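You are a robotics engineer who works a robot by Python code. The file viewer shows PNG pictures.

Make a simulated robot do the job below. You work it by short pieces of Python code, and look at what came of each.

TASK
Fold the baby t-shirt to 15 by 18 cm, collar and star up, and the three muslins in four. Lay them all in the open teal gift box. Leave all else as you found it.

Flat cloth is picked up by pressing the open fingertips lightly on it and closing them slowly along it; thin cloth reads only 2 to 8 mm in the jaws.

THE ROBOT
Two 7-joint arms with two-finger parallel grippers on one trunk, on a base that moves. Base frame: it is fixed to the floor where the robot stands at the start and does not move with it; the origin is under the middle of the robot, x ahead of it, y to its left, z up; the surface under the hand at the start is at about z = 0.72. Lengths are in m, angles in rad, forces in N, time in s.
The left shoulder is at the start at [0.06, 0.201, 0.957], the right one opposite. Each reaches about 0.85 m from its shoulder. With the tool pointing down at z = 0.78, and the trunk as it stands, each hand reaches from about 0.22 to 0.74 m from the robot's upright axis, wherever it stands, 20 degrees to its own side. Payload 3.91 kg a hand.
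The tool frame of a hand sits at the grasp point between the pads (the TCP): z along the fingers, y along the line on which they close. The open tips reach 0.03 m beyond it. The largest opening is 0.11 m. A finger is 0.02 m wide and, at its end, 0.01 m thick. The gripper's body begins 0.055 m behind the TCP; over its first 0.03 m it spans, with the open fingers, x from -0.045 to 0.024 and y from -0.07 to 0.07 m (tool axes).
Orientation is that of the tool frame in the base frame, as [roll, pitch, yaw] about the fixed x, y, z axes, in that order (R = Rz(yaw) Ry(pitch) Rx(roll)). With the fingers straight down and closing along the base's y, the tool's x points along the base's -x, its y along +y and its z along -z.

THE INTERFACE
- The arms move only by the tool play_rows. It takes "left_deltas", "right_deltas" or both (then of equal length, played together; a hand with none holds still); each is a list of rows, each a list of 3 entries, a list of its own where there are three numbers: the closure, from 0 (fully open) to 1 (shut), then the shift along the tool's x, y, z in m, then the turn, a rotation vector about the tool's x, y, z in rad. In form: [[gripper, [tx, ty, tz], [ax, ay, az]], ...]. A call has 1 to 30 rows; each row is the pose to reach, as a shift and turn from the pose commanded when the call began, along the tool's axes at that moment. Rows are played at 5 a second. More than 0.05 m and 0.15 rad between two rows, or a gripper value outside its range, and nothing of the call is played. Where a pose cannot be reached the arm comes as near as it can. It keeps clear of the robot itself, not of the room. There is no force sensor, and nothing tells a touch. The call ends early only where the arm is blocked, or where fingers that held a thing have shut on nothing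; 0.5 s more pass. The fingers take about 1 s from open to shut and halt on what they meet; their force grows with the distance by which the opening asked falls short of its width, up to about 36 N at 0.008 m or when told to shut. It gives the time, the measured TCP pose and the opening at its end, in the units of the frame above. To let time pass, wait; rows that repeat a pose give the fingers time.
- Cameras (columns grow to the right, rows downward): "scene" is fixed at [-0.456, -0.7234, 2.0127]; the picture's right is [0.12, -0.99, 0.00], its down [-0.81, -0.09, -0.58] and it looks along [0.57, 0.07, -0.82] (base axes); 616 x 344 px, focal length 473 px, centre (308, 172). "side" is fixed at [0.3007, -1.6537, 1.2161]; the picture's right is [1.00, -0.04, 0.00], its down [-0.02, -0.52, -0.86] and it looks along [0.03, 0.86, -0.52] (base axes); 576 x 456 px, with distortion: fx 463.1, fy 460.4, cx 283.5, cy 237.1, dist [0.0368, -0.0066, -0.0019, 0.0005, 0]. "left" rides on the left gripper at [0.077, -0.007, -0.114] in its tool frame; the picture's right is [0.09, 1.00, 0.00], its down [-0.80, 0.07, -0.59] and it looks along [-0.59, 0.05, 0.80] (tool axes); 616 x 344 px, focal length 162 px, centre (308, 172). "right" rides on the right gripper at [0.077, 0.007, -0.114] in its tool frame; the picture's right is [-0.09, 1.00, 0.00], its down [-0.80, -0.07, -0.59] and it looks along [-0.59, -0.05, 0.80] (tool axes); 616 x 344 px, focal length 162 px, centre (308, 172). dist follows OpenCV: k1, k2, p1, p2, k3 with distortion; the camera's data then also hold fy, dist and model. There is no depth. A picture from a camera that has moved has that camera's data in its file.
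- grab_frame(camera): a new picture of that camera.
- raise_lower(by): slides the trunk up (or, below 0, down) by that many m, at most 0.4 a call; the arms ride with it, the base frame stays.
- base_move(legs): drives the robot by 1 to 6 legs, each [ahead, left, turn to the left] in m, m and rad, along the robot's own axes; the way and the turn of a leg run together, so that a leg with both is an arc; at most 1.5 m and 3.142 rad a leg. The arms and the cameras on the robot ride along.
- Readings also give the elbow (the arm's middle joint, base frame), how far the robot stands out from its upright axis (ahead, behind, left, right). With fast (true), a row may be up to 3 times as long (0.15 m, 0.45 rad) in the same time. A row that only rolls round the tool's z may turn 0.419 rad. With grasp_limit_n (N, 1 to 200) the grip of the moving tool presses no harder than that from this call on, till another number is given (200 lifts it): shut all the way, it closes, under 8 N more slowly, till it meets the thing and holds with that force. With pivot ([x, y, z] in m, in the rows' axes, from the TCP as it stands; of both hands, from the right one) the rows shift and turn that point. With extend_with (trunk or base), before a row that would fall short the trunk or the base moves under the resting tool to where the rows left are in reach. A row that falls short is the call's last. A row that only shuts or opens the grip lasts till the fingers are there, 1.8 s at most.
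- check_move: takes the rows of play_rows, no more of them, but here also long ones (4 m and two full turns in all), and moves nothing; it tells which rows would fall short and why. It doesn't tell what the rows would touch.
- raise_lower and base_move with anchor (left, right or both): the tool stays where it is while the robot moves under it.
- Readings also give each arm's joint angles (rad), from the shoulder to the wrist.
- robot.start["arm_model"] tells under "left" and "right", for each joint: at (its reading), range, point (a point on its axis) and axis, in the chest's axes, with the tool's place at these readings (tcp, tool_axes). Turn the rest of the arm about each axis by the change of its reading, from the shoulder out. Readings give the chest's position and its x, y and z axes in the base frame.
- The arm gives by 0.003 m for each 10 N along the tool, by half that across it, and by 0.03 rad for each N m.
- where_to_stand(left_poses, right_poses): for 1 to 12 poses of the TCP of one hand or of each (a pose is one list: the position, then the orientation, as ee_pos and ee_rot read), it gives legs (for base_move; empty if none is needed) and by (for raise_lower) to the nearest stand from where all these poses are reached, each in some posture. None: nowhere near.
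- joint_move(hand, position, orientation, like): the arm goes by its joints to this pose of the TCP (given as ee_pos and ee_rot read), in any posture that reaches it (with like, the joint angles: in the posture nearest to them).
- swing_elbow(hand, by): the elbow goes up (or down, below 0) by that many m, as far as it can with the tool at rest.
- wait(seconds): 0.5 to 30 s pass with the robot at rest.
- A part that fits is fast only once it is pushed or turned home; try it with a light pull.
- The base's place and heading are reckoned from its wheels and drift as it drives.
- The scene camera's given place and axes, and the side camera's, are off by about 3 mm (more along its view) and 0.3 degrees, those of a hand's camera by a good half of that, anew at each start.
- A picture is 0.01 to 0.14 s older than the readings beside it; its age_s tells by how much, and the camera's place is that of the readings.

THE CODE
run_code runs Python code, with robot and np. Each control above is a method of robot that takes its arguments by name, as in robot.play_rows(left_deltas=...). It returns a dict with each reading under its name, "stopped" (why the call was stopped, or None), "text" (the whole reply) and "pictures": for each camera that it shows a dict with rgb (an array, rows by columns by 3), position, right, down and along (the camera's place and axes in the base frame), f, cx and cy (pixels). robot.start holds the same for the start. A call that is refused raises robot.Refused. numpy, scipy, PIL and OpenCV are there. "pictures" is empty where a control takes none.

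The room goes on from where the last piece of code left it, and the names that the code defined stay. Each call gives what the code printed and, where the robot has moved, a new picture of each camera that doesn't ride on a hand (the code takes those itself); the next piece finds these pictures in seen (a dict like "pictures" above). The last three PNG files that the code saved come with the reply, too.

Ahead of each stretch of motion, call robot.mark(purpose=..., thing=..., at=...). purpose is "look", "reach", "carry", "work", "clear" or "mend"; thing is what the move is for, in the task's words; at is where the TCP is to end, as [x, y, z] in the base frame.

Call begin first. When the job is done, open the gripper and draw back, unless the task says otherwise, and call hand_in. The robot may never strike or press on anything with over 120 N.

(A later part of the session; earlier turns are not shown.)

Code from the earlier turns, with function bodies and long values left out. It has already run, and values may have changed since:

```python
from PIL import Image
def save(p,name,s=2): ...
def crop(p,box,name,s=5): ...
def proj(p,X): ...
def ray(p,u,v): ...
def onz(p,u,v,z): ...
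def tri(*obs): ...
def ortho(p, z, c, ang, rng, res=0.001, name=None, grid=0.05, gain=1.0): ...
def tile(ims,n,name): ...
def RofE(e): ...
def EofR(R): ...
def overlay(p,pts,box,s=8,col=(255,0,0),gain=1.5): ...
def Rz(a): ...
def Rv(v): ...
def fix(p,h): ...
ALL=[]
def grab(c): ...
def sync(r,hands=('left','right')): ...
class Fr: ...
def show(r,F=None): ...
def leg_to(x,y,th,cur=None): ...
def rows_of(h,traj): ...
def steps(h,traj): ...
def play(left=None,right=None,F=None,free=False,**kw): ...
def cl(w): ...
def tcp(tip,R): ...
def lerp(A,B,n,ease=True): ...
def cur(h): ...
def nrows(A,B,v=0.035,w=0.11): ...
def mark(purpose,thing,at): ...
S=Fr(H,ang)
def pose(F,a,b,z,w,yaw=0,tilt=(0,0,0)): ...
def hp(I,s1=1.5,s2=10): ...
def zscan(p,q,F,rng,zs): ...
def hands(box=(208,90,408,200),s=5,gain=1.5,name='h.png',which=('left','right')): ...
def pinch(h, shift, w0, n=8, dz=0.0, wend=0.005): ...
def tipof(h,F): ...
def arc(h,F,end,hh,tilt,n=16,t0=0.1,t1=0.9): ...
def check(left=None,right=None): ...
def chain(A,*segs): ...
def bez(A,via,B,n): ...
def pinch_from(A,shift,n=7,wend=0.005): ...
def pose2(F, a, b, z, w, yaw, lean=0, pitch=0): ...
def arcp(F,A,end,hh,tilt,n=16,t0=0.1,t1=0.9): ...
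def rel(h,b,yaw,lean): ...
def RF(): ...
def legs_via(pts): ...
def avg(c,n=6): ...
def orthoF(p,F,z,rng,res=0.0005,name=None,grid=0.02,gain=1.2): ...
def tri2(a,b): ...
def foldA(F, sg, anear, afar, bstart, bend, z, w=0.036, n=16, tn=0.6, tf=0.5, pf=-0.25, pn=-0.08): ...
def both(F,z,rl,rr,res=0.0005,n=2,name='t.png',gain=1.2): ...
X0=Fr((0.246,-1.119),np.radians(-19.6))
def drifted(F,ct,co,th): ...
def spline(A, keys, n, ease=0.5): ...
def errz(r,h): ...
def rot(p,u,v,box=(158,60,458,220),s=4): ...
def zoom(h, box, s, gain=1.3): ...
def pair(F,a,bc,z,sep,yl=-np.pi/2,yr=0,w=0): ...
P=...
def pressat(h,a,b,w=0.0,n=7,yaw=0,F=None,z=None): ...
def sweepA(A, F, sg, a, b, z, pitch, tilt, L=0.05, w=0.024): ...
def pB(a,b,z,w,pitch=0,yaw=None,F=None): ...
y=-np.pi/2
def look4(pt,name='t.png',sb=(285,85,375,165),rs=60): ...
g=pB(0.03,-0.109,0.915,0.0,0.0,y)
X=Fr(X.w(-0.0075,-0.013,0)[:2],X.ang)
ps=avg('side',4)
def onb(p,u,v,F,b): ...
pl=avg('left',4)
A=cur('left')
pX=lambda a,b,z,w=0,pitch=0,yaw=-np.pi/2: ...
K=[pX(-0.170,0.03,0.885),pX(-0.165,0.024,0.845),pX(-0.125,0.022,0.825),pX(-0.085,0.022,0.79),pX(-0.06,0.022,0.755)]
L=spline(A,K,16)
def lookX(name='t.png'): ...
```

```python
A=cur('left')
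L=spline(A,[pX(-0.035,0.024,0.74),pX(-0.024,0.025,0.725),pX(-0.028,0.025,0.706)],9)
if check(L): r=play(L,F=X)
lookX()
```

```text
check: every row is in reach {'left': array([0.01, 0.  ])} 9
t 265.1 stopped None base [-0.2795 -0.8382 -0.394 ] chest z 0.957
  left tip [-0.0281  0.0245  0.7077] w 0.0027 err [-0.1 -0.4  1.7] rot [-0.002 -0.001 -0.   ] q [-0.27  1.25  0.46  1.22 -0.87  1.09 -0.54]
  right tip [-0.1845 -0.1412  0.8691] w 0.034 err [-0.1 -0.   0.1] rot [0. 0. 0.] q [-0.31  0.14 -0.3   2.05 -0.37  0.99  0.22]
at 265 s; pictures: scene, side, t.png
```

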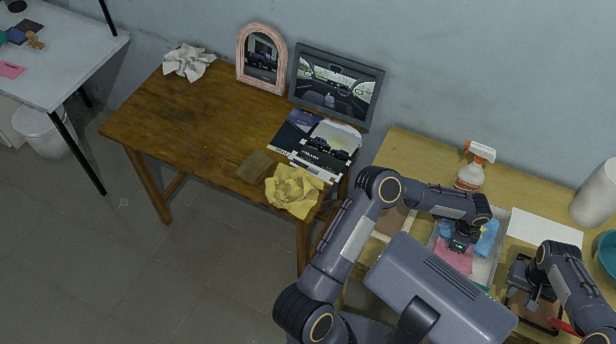

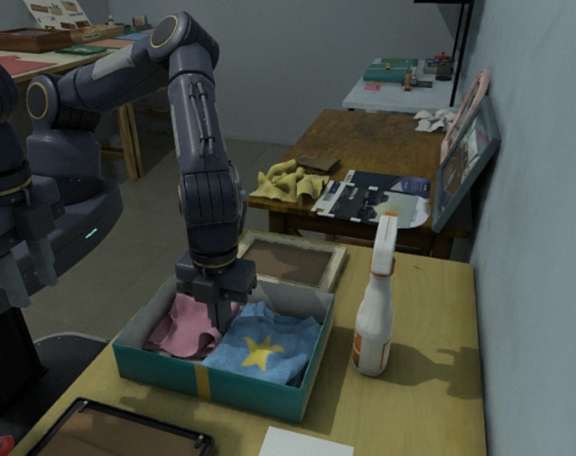

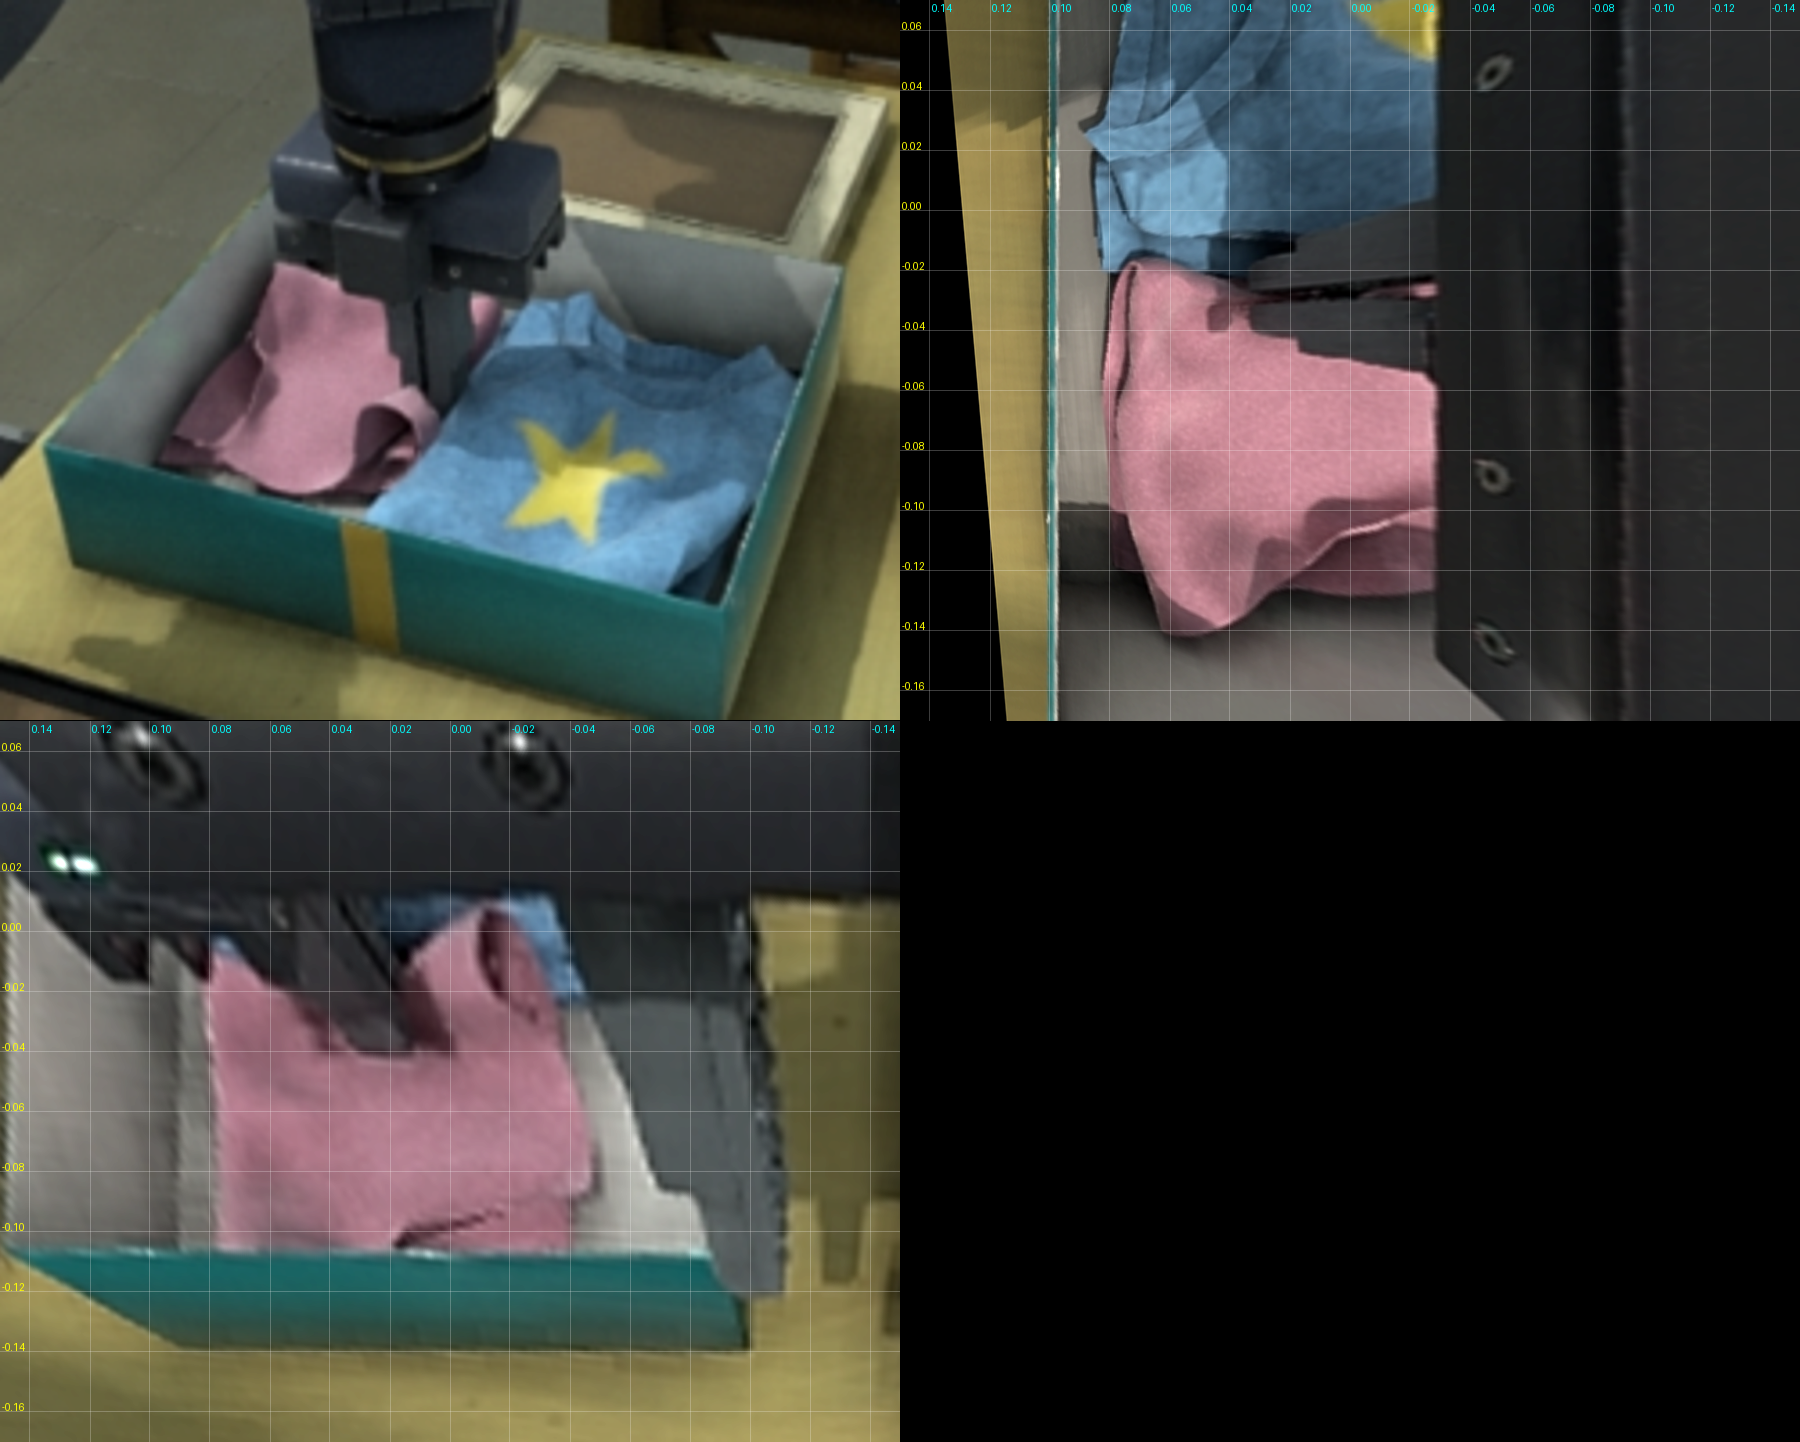

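```python
mark('clear','pink muslin',X.w(-0.045,0.025,0.731))
A=cur('left')
L=lerp(A,pX(-0.028,0.025,0.699),3)
if check(L): r=play(L,F=X)
```

```text
check: every row is in reach {'left': array([0.003, 0.   ])} 3
t 265.9 stopped None base [-0.2795 -0.8382 -0.394 ] chest z 0.957
  left tip [-0.0277  0.0247  0.7022] w 0.0027 err [ 0.2 -0.3  3.2] rot [-0.001 -0.003  0.002] q [-0.27  1.26  0.45  1.21 -0.87  1.09 -0.54]
  right tip [-0.1844 -0.1411  0.8692] w 0.034 err [-0.   0.1  0.2] rot [0. 0. 0.] q [-0.31  0.14 -0.3   2.05 -0.37  0.99  0.22]
at 266 s; pictures: scene, side
```

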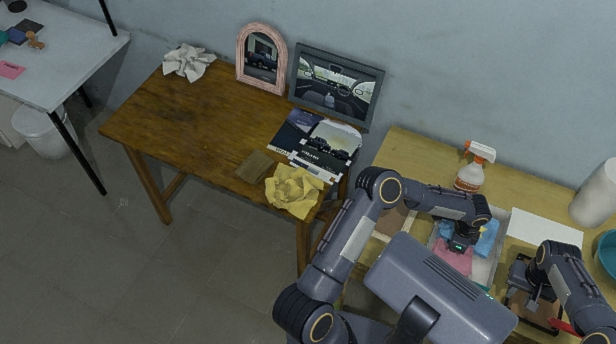

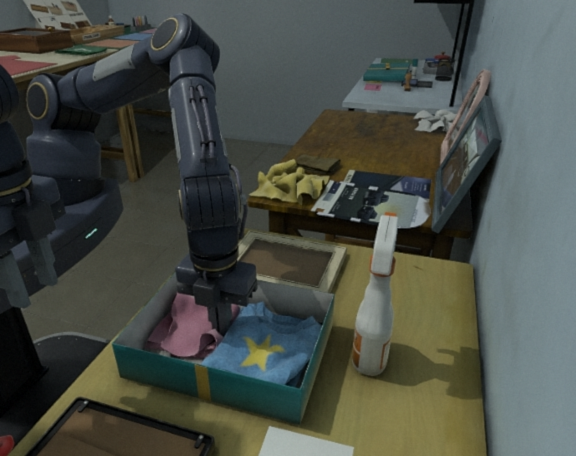

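```python
A=cur('left')
L=chain(A,(pX(-0.029,0.025,0.701,0.007),2,False),(pX(-0.040,0.025,0.701,0.032),5,False),(pX(-0.040,0.025,0.701,0.032),1),(pX(-0.048,0.015,0.765,0.032),5))
if check(L): r=play(L,F=X)
lookX()
```

```text
check: every row is in reach {'left': array([0.017, 0.   ])} 13
t 269.0 stopped None base [-0.2795 -0.8382 -0.394 ] chest z 0.956
  left tip [-0.0478  0.0144  0.7657] w 0.0325 err [ 0.1 -0.7  0.7] rot [ 0.001 -0.004  0.002] q [-0.3   1.14  0.52  1.26 -0.84  1.18 -0.5 ]
  right tip [-0.1843 -0.1413  0.8688] w 0.034 err [ 0.  -0.1 -0.2] rot [0. 0. 0.] q [-0.31  0.14 -0.3   2.05 -0.37  0.99  0.22]
at 269 s; pictures: scene, side, t.png
```

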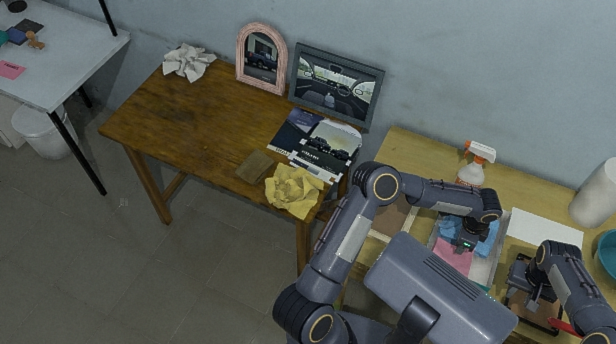

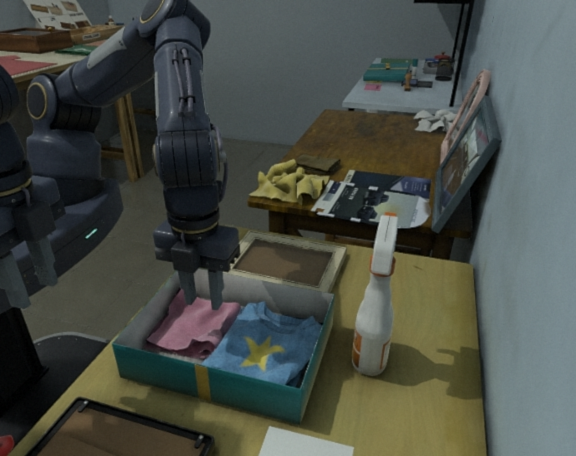

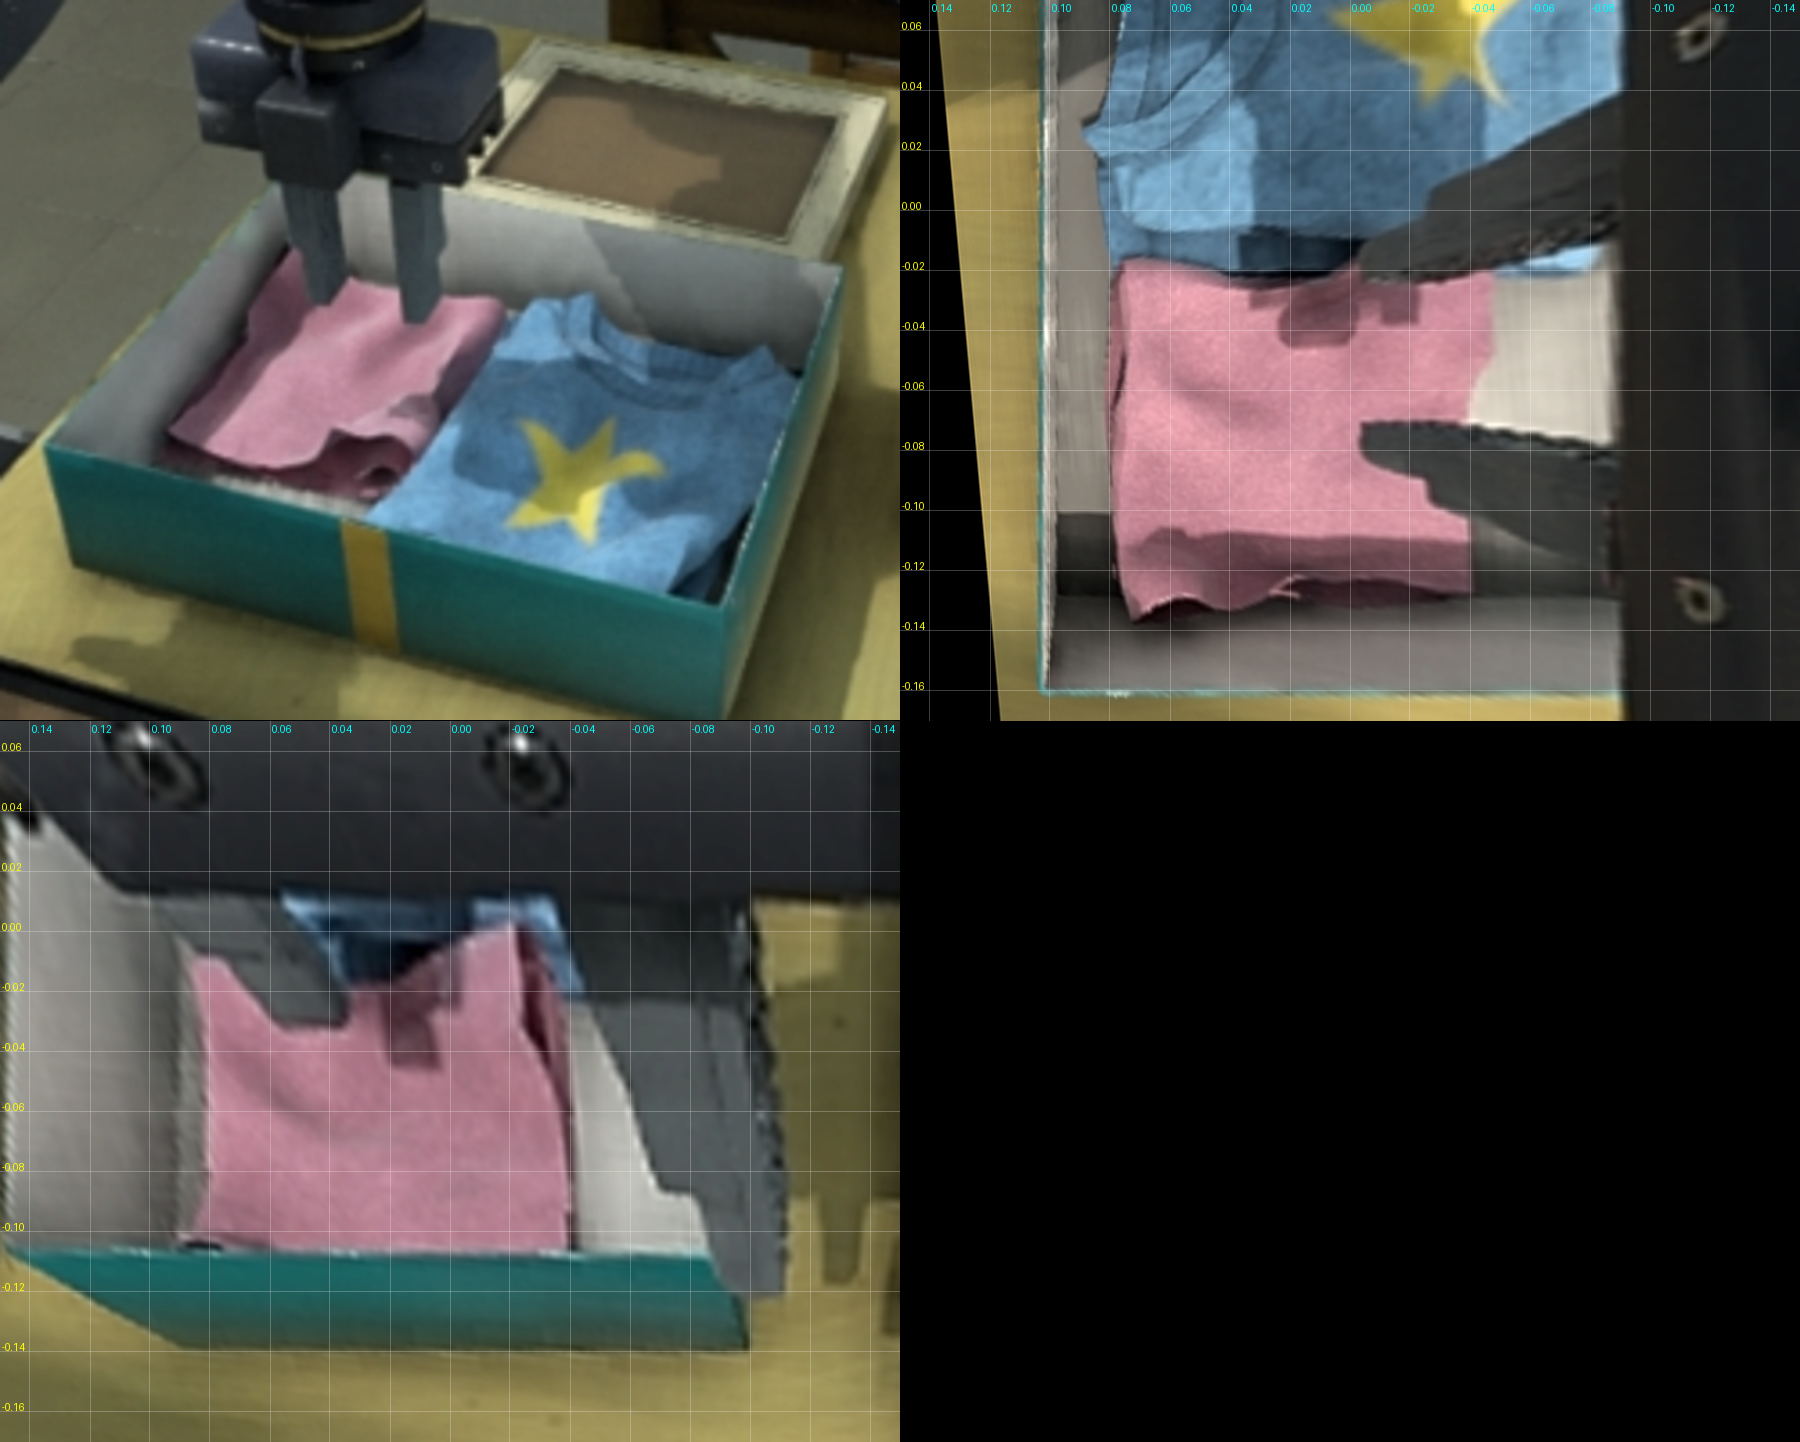

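```python
mark('work','pink muslin',X.w(-0.02,0.010,0.732))
A=cur('left'); w=0.046; b=0.008
g=pose2(X,-0.056,b,0.745,w,0)
L=lerp(A,g,14)+chain(g,(pose2(X,-0.052,b,0.714,w,0),3),(pose2(X,-0.022,b,0.711,w,0),4,False),(pose2(X,-0.020,b,0.7012,w,0),2))
L+=[L[-1]]*2
if check(L): r=play(L,F=X)
lookX()
```

```text
check: every row is in reach {'left': array([0.013, 0.143])} 25
t 274.0 stopped None base [-0.2795 -0.8382 -0.394 ] chest z 0.956
  left tip [-0.0198  0.0078  0.704 ] w 0.0445 err [ 0.2 -0.   2.8] rot [-0.006  0.     0.002] q [-0.44  1.25  0.18  1.13 -0.56  1.02  0.88]
  right tip [-0.1846 -0.1413  0.869 ] w 0.034 err [-0.2 -0.1  0. ] rot [0. 0. 0.] q [-0.31  0.14 -0.3   2.05 -0.37  0.99  0.22]
at 274 s; pictures: scene, side, t.png
```

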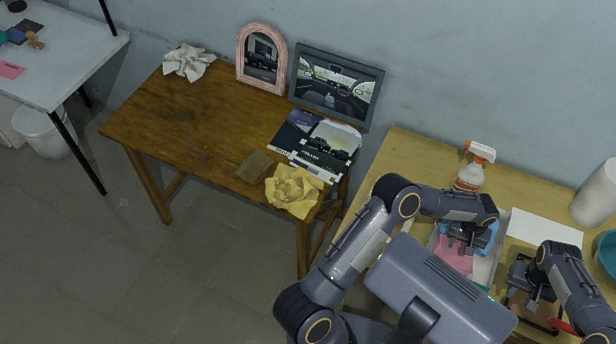

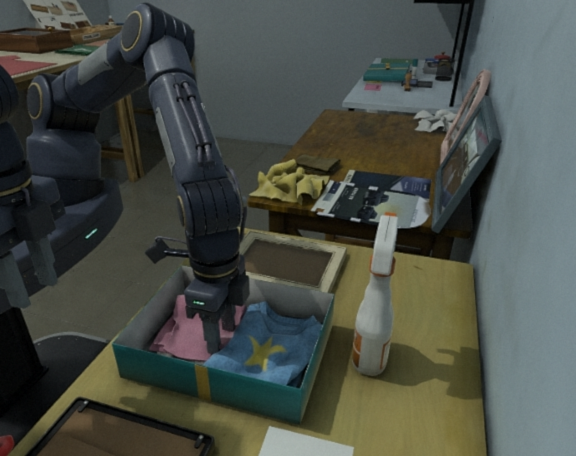

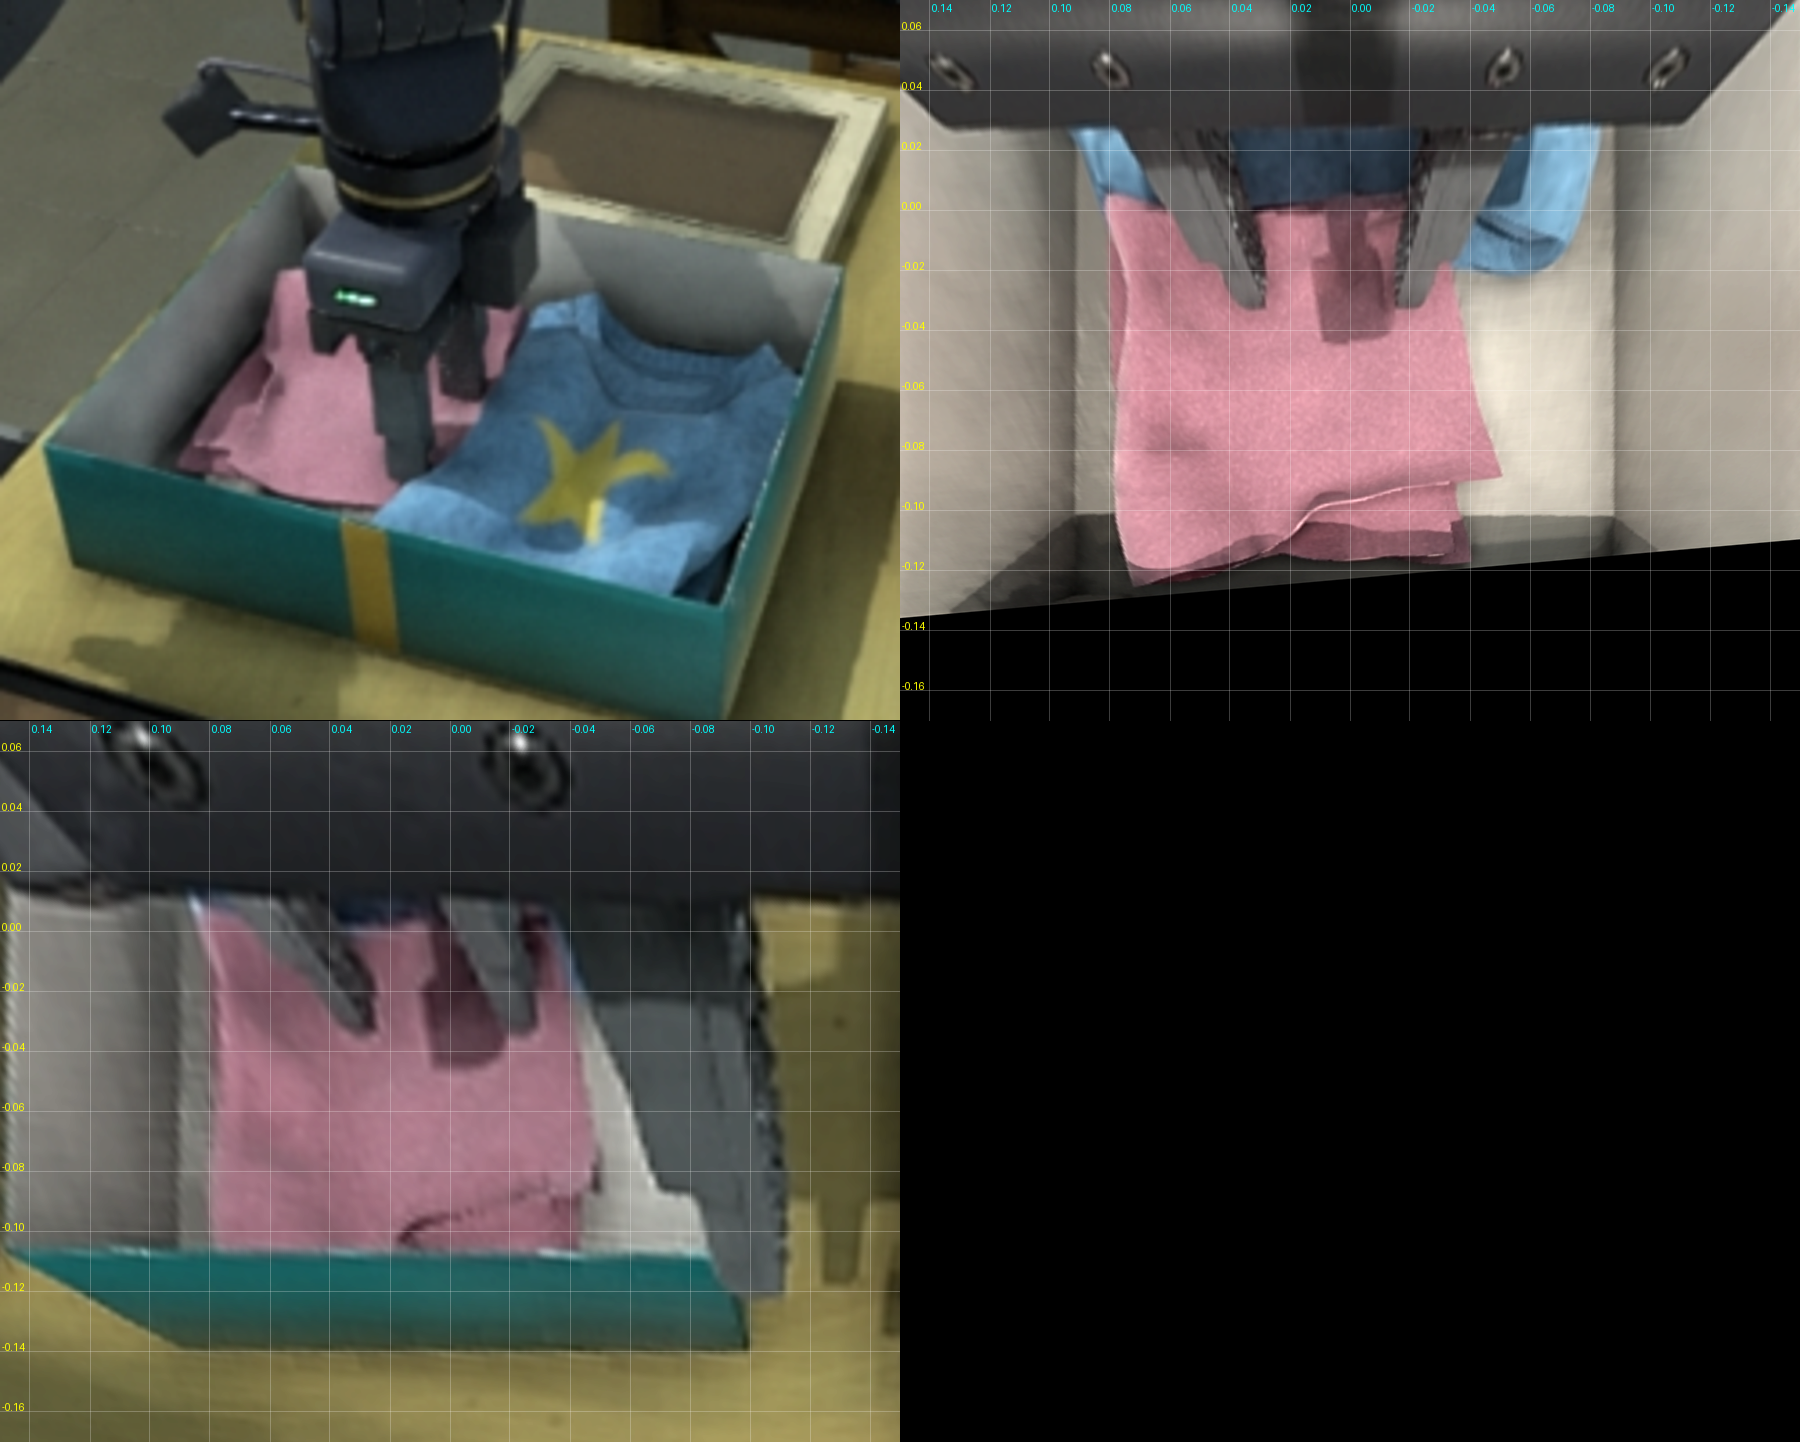

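```python
mark('work','pink muslin',X.w(-0.06,0.02,0.86))
A=cur('left')
L=chain(A,(pose2(X,-0.022,b,0.7028,w,0),1,False),(pose2(X,-0.034,b,0.7018,w,-0.1),3,False),(pose2(X,-0.042,b,0.7014,w,-0.18),2,False),(pose2(X,-0.044,b,0.73,w,-0.18),2,False),(pose2(X,-0.03,0.03,0.83,0.036,-0.1),5))
if check(L): r=play(L,F=X)
lookX()
crop(avg('side',4),(100,240,350,430),'c.png',s=5)
```

```text
check: every row is in reach {'left': array([0.026, 0.04 ])} 13
t 277.0 stopped None base [-0.2795 -0.8382 -0.394 ] chest z 0.956
  left tip [-0.0301  0.0294  0.8313] w 0.0375 err [-0.1 -0.5  1.3] rot [-0.003  0.002 -0.003] q [-0.44  1.    0.26  1.18 -0.53  1.24  0.75]
  right tip [-0.1844 -0.1412  0.869 ] w 0.034 err [0. 0. 0.] rot [0. 0. 0.] q [-0.31  0.14 -0.3   2.05 -0.37  0.99  0.22]
at 277 s; pictures: scene, side, t.png, c.png
```

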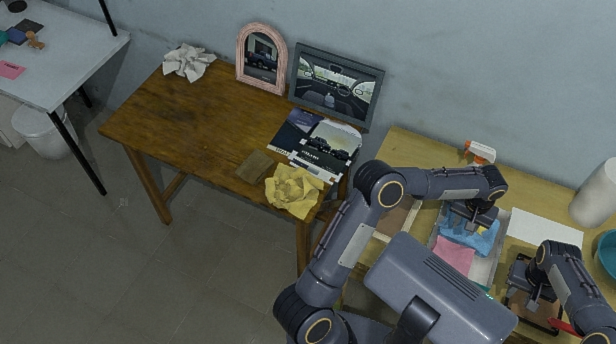

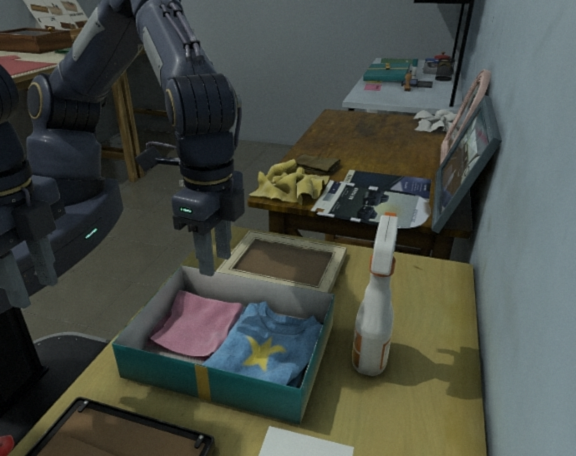

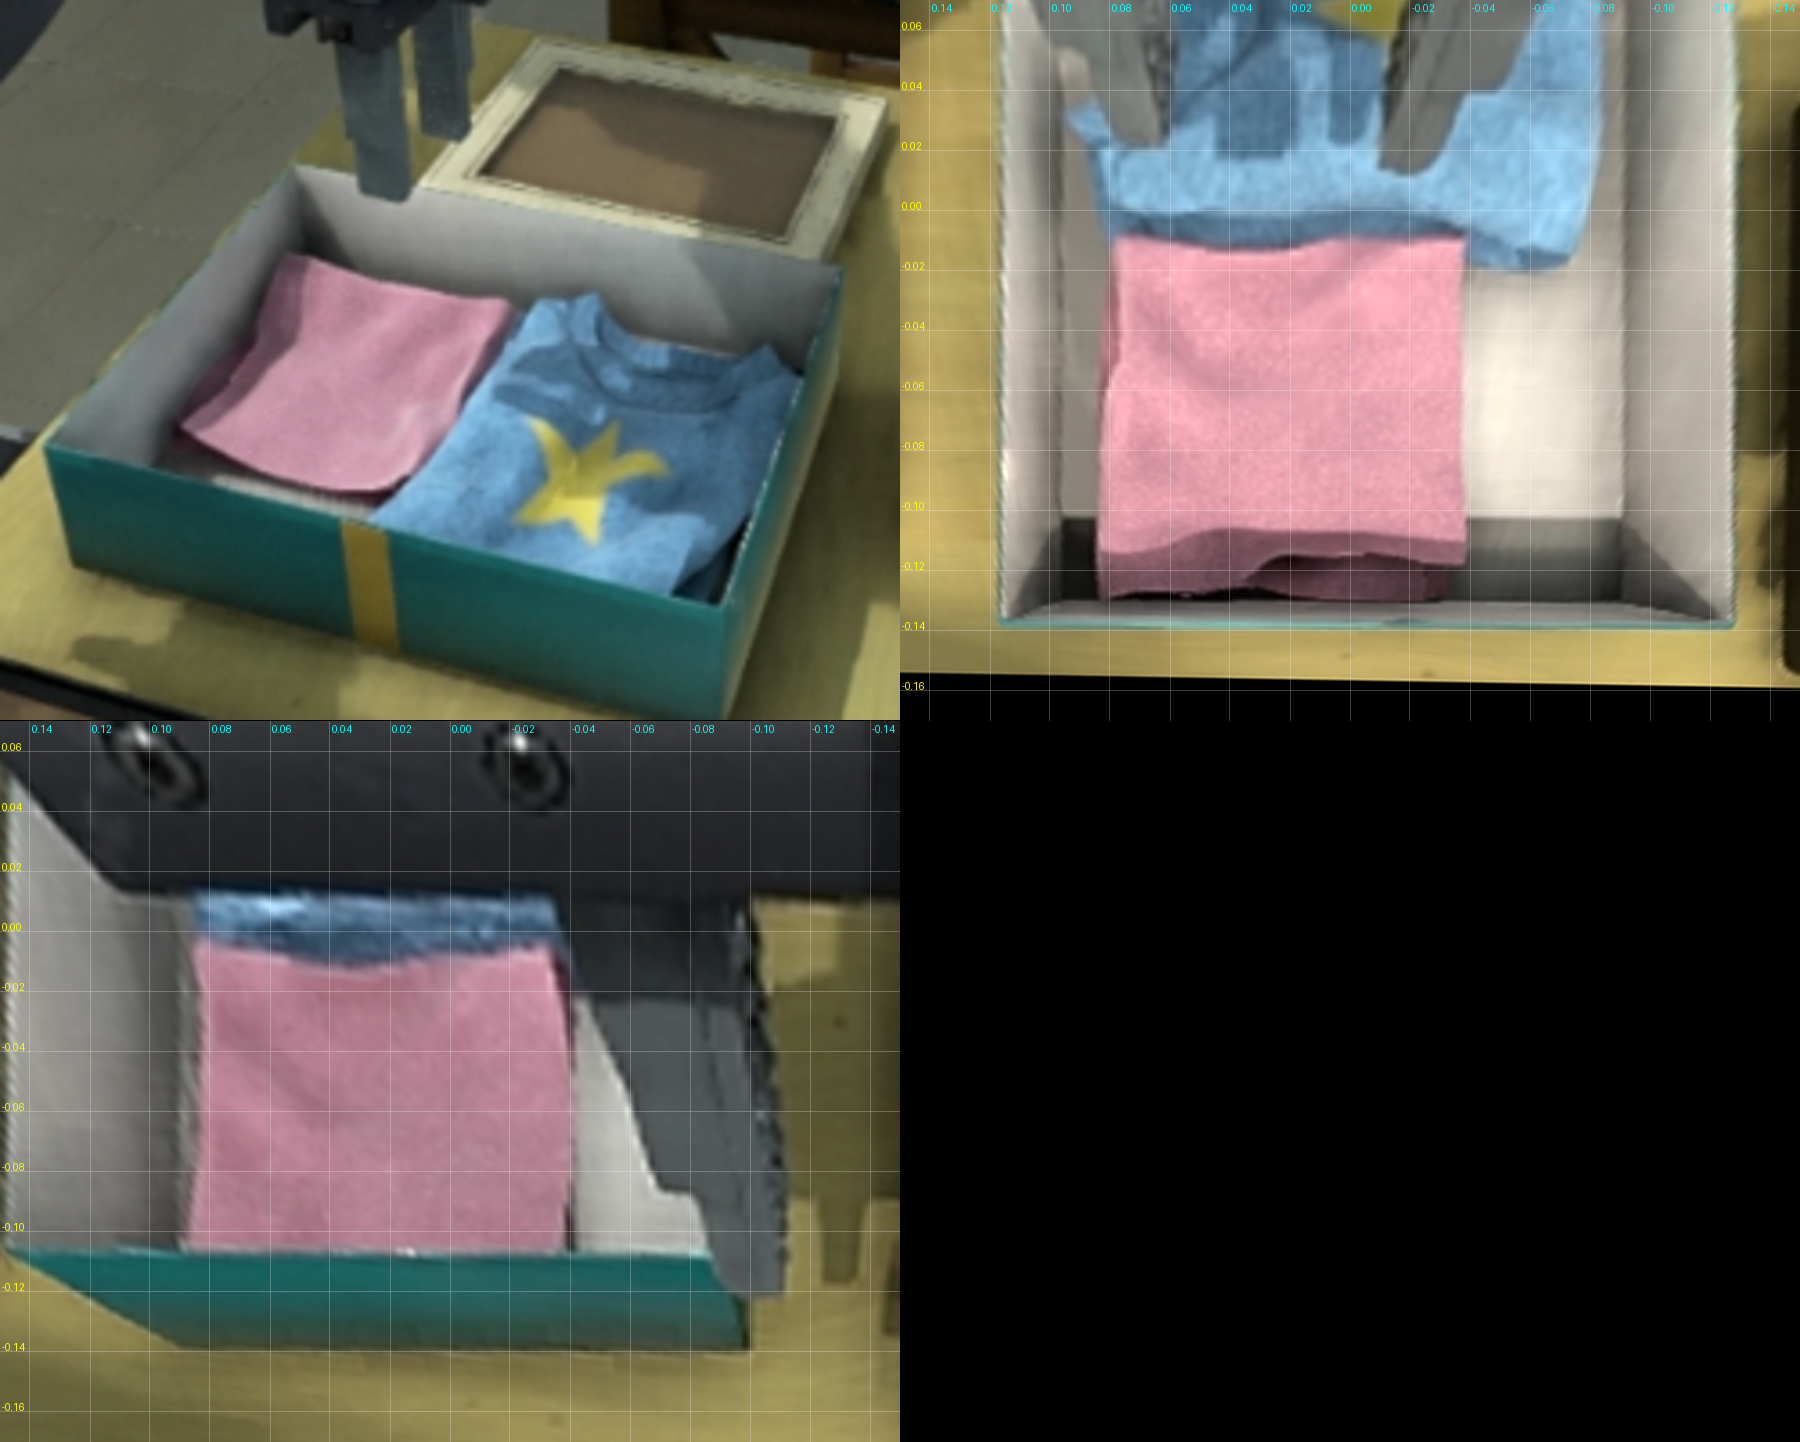

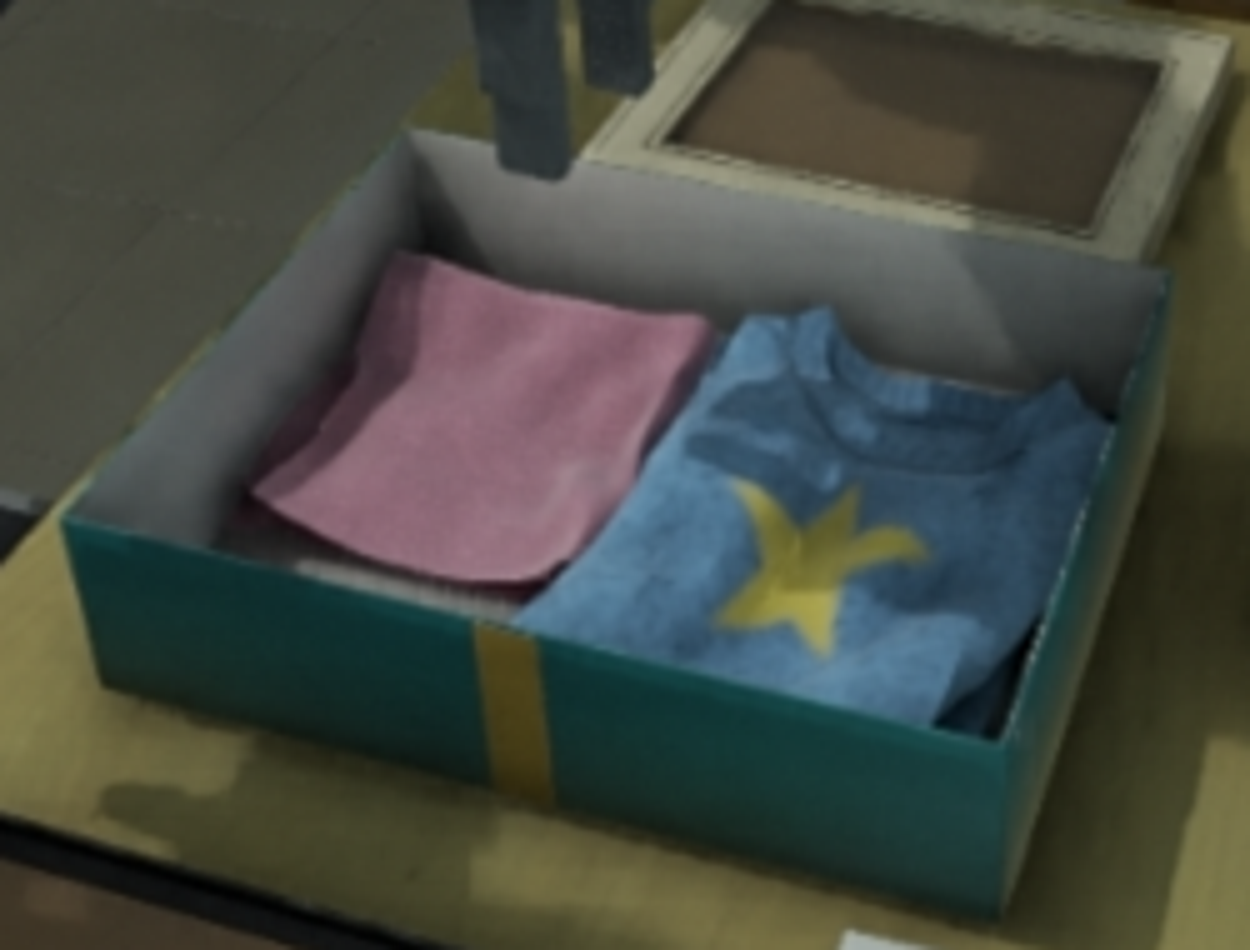

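```python
pc=avg('scene',10); ps=avg('side',10)
i1=orthoF(pc,S,0.722,(-0.08,0.19,-0.57,-0.27),1/3000,gain=1.3)
i2=Image.fromarray(np.clip(ps['rgb']*1.6,0,255).astype(np.uint8)).crop((240,145,345,215)).resize((1050,700),Image.BICUBIC)
old=[p for p in ALL if p.get('name','')=='right' or True]
tile([i1,i2],2,'t.png')
P['scene_y']=pc; P['side_y']=ps
print(ALL[-1].keys())
```

```text
dict_keys(['position', 'right', 'down', 'along', 'f', 'cx', 'cy', 'fy', 'dist', 'model', 'age_s', 'rgb', 'raw', 'h'])
at 277 s; pictures: none, as the robot has not moved
```

View /tmp/t.png

```text
The path /tmp/t.png does not exist. Please provide a valid path.
```

```python
import os; print(os.getcwd())
tile([i1,i2],2,'y1.png')
```

```text
/workdir/runs/start0
at 277 s; pictures: none, as the robot has not moved
```

View /workdir/runs/start0/y1.png

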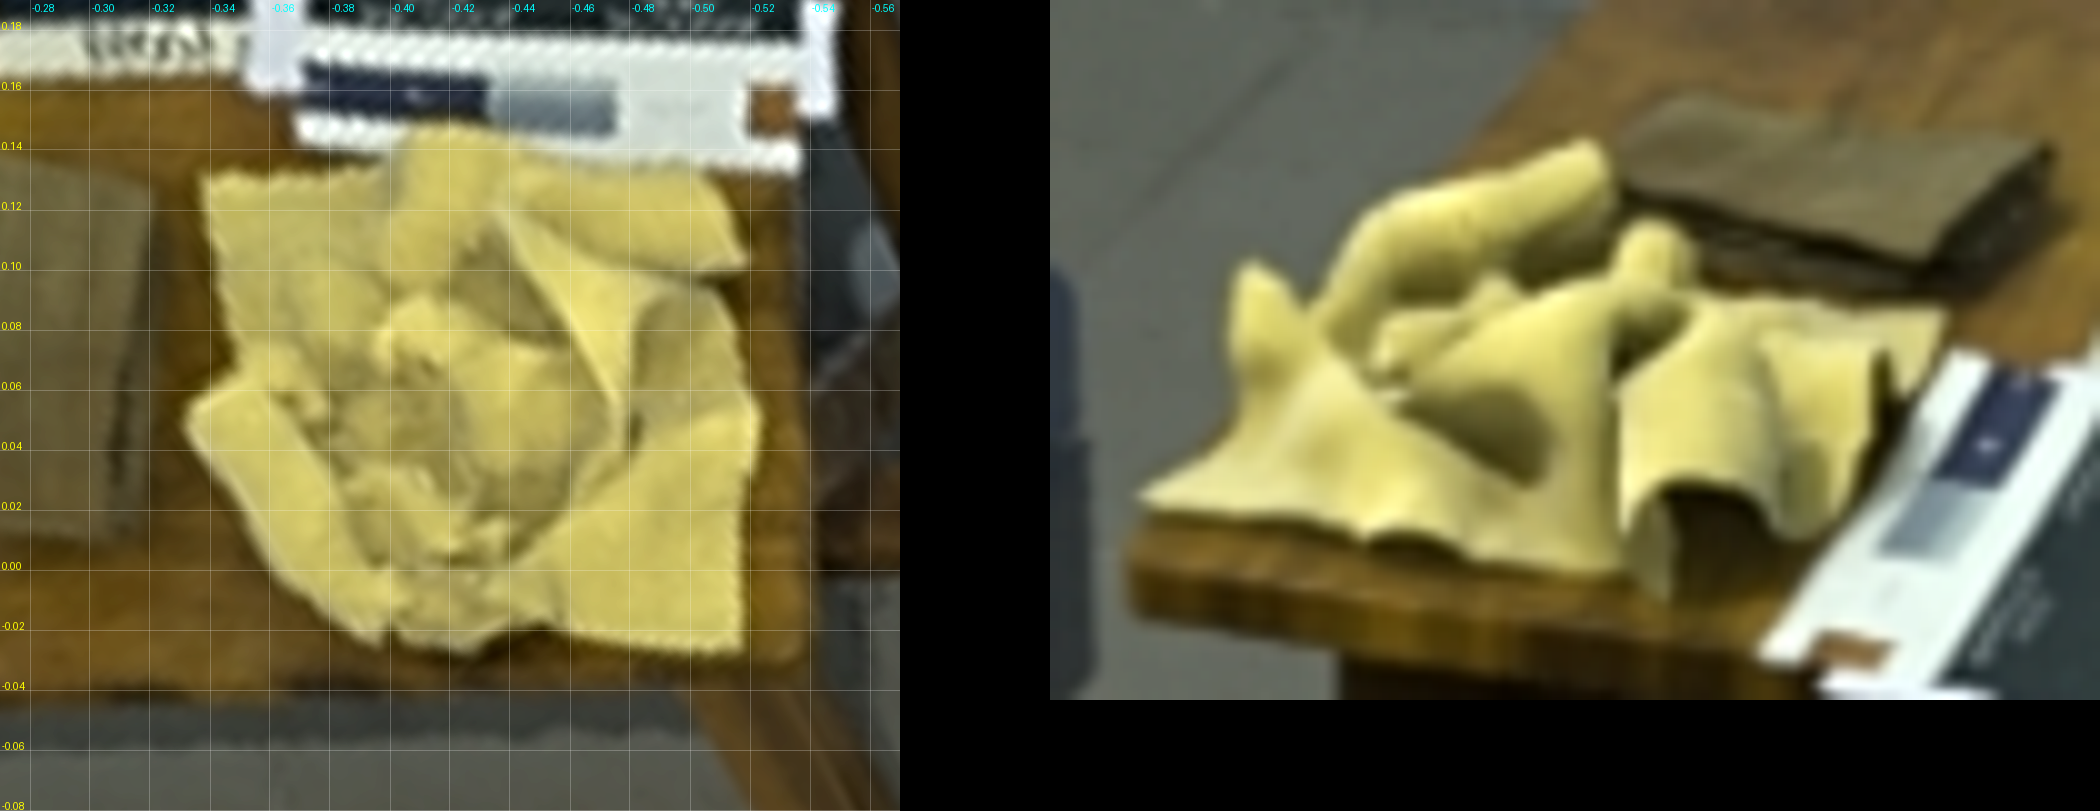

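```python
mark('reach','yellow muslin',S.w(0.09,-0.40,0.80))
legs=legs_via([(S.w(-0.395,-0.40,0),S.ang)]); print(legs)
r=robot.base_move(legs=legs); sync(r); show(r,S)
P['left']=avg('left',5); P['right']=avg('right',5)
tile([orthoF(P[h],S,0.722,(-0.1,0.2,-0.62,-0.32),1/3000,gain=1.2) for h in ('left','right')],2,'t.png')
```

```text
[[0.05482716948294511, 0.5175244631358566, 0.013518223065235868]]
t 279.9 stopped None base [-0.0331 -0.3784 -0.381 ] chest z 0.956
  left tip [ 0.1192 -0.474   0.8314] w 0.0375 err [0. 0. 0.] rot [0. 0. 0.] q [-0.44  1.    0.26  1.18 -0.53  1.24  0.75]
  right tip [-0.0345 -0.6455  0.8695] w 0.034 err [0. 0. 0.] rot [0. 0. 0.] q [-0.31  0.14 -0.3   2.05 -0.37  0.99  0.22]
at 280 s; pictures: scene, side, t.png
```

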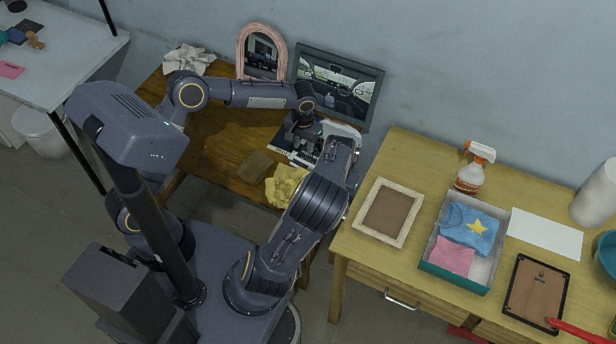

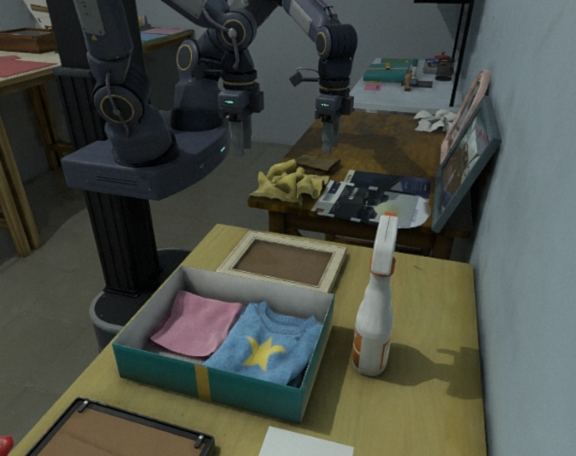

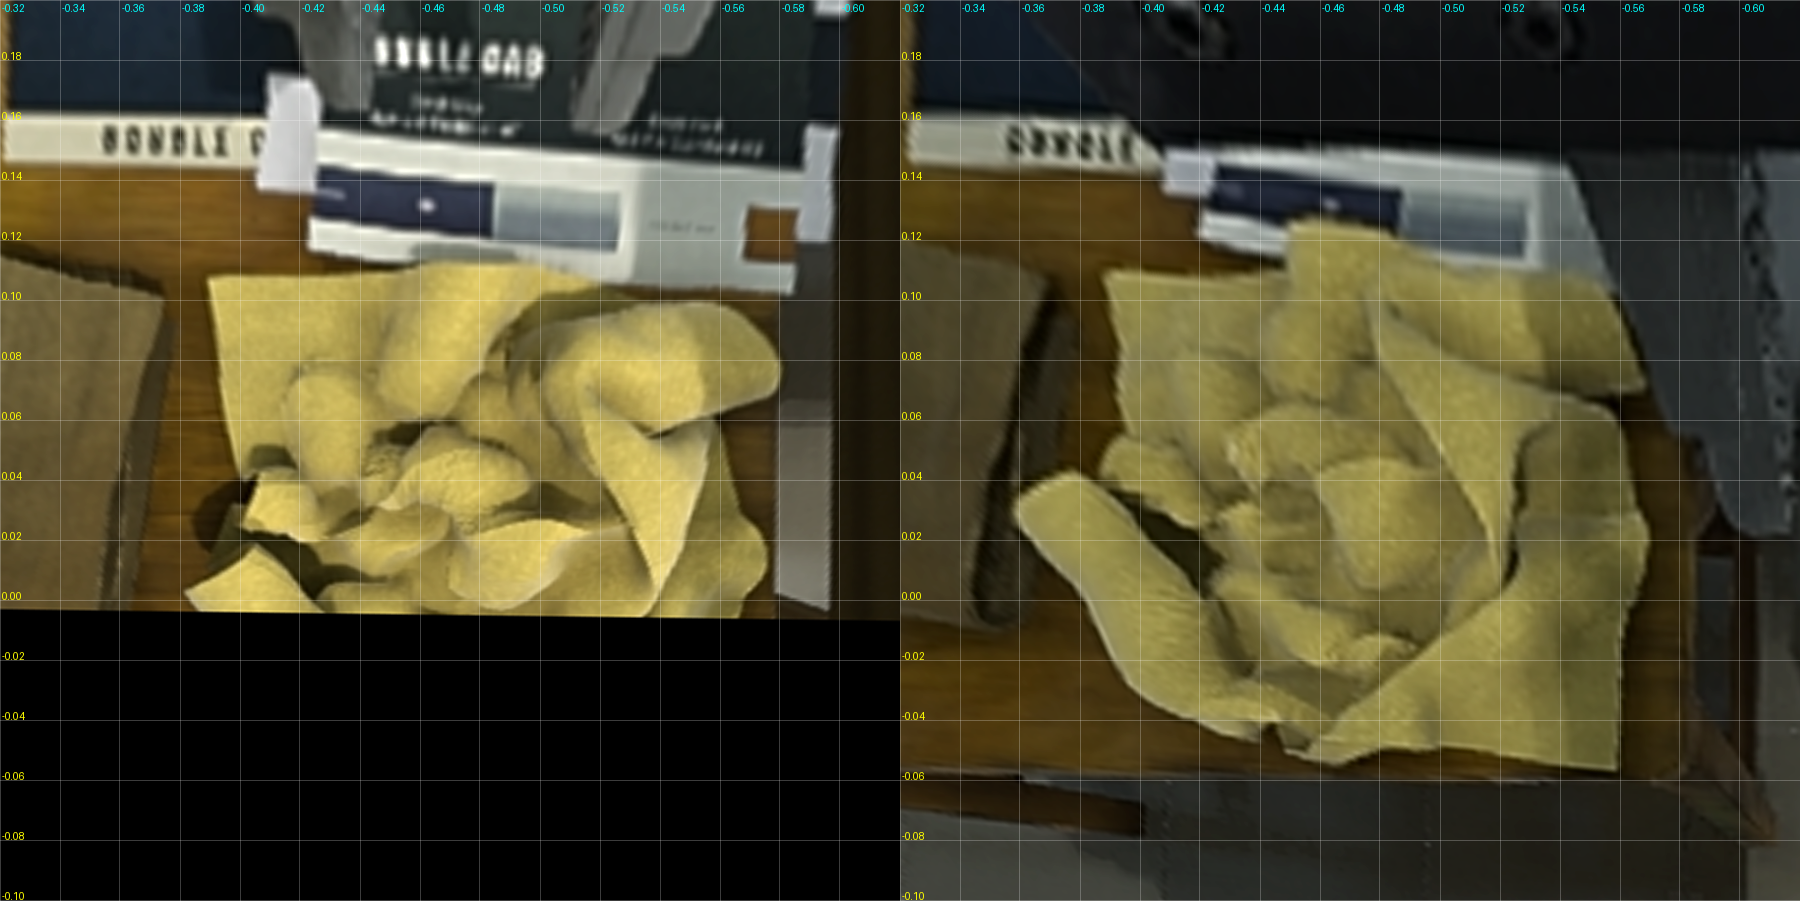

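```python
mark('reach','yellow muslin',S.w(0.082,-0.558,0.80))
pS=lambda a,b,z,w=0,yaw=0,lean=0,pitch=0: pose2(S,a,b,z,w,yaw,lean,pitch)
gl=pS(0.088,-0.365,0.79,0.034,-np.pi/2); gr=pS(0.083,-0.559,0.78,0.046,-1.72)
A=cur('left'); B=cur('right')
L=lerp(A,gl,15); R=bez(B,[gr[0]+[0,0,0.07]+S.R@np.array([0,-0.05,0])],gr,16)
if check(L,R): r=play(L,R,F=S)
P['left']=avg('left',5); P['right']=avg('right',5)
tile([orthoF(P['left'],S,0.722,(-0.05,0.16,-0.53,-0.32),1/4000,gain=1.3),orthoF(P['right'],S,0.737,(-0.05,0.16,-0.64,-0.43),1/4000,gain=1.3)],2,'t.png')
Image.fromarray(np.clip(avg('side',6)['rgb']*1.6,0,255).astype(np.uint8)).crop((240,135,355,215)).resize((1150,800),Image.BICUBIC).save('c.png')
```

```text
check: every row is in reach {'left': array([0.01 , 0.126]), 'right': array([0.015, 0.138])} 16
t 283.5 stopped None base [-0.0331 -0.3784 -0.381 ] chest z 0.957
  left tip [ 0.0877 -0.3658  0.7899] w 0.0345 err [-0.2 -0.8 -0.1] rot [0.004 0.002 0.002] q [-0.07  0.87  0.51  1.58 -0.8   1.1  -0.62]
  right tip [ 0.0828 -0.56    0.7797] w 0.046 err [-0.  -0.9 -0.3] rot [ 0.001  0.006 -0.001] q [-0.54  0.73 -0.56  1.72  0.02  0.8   1.81]
at 283 s; pictures: scene, side, t.png, c.png
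```

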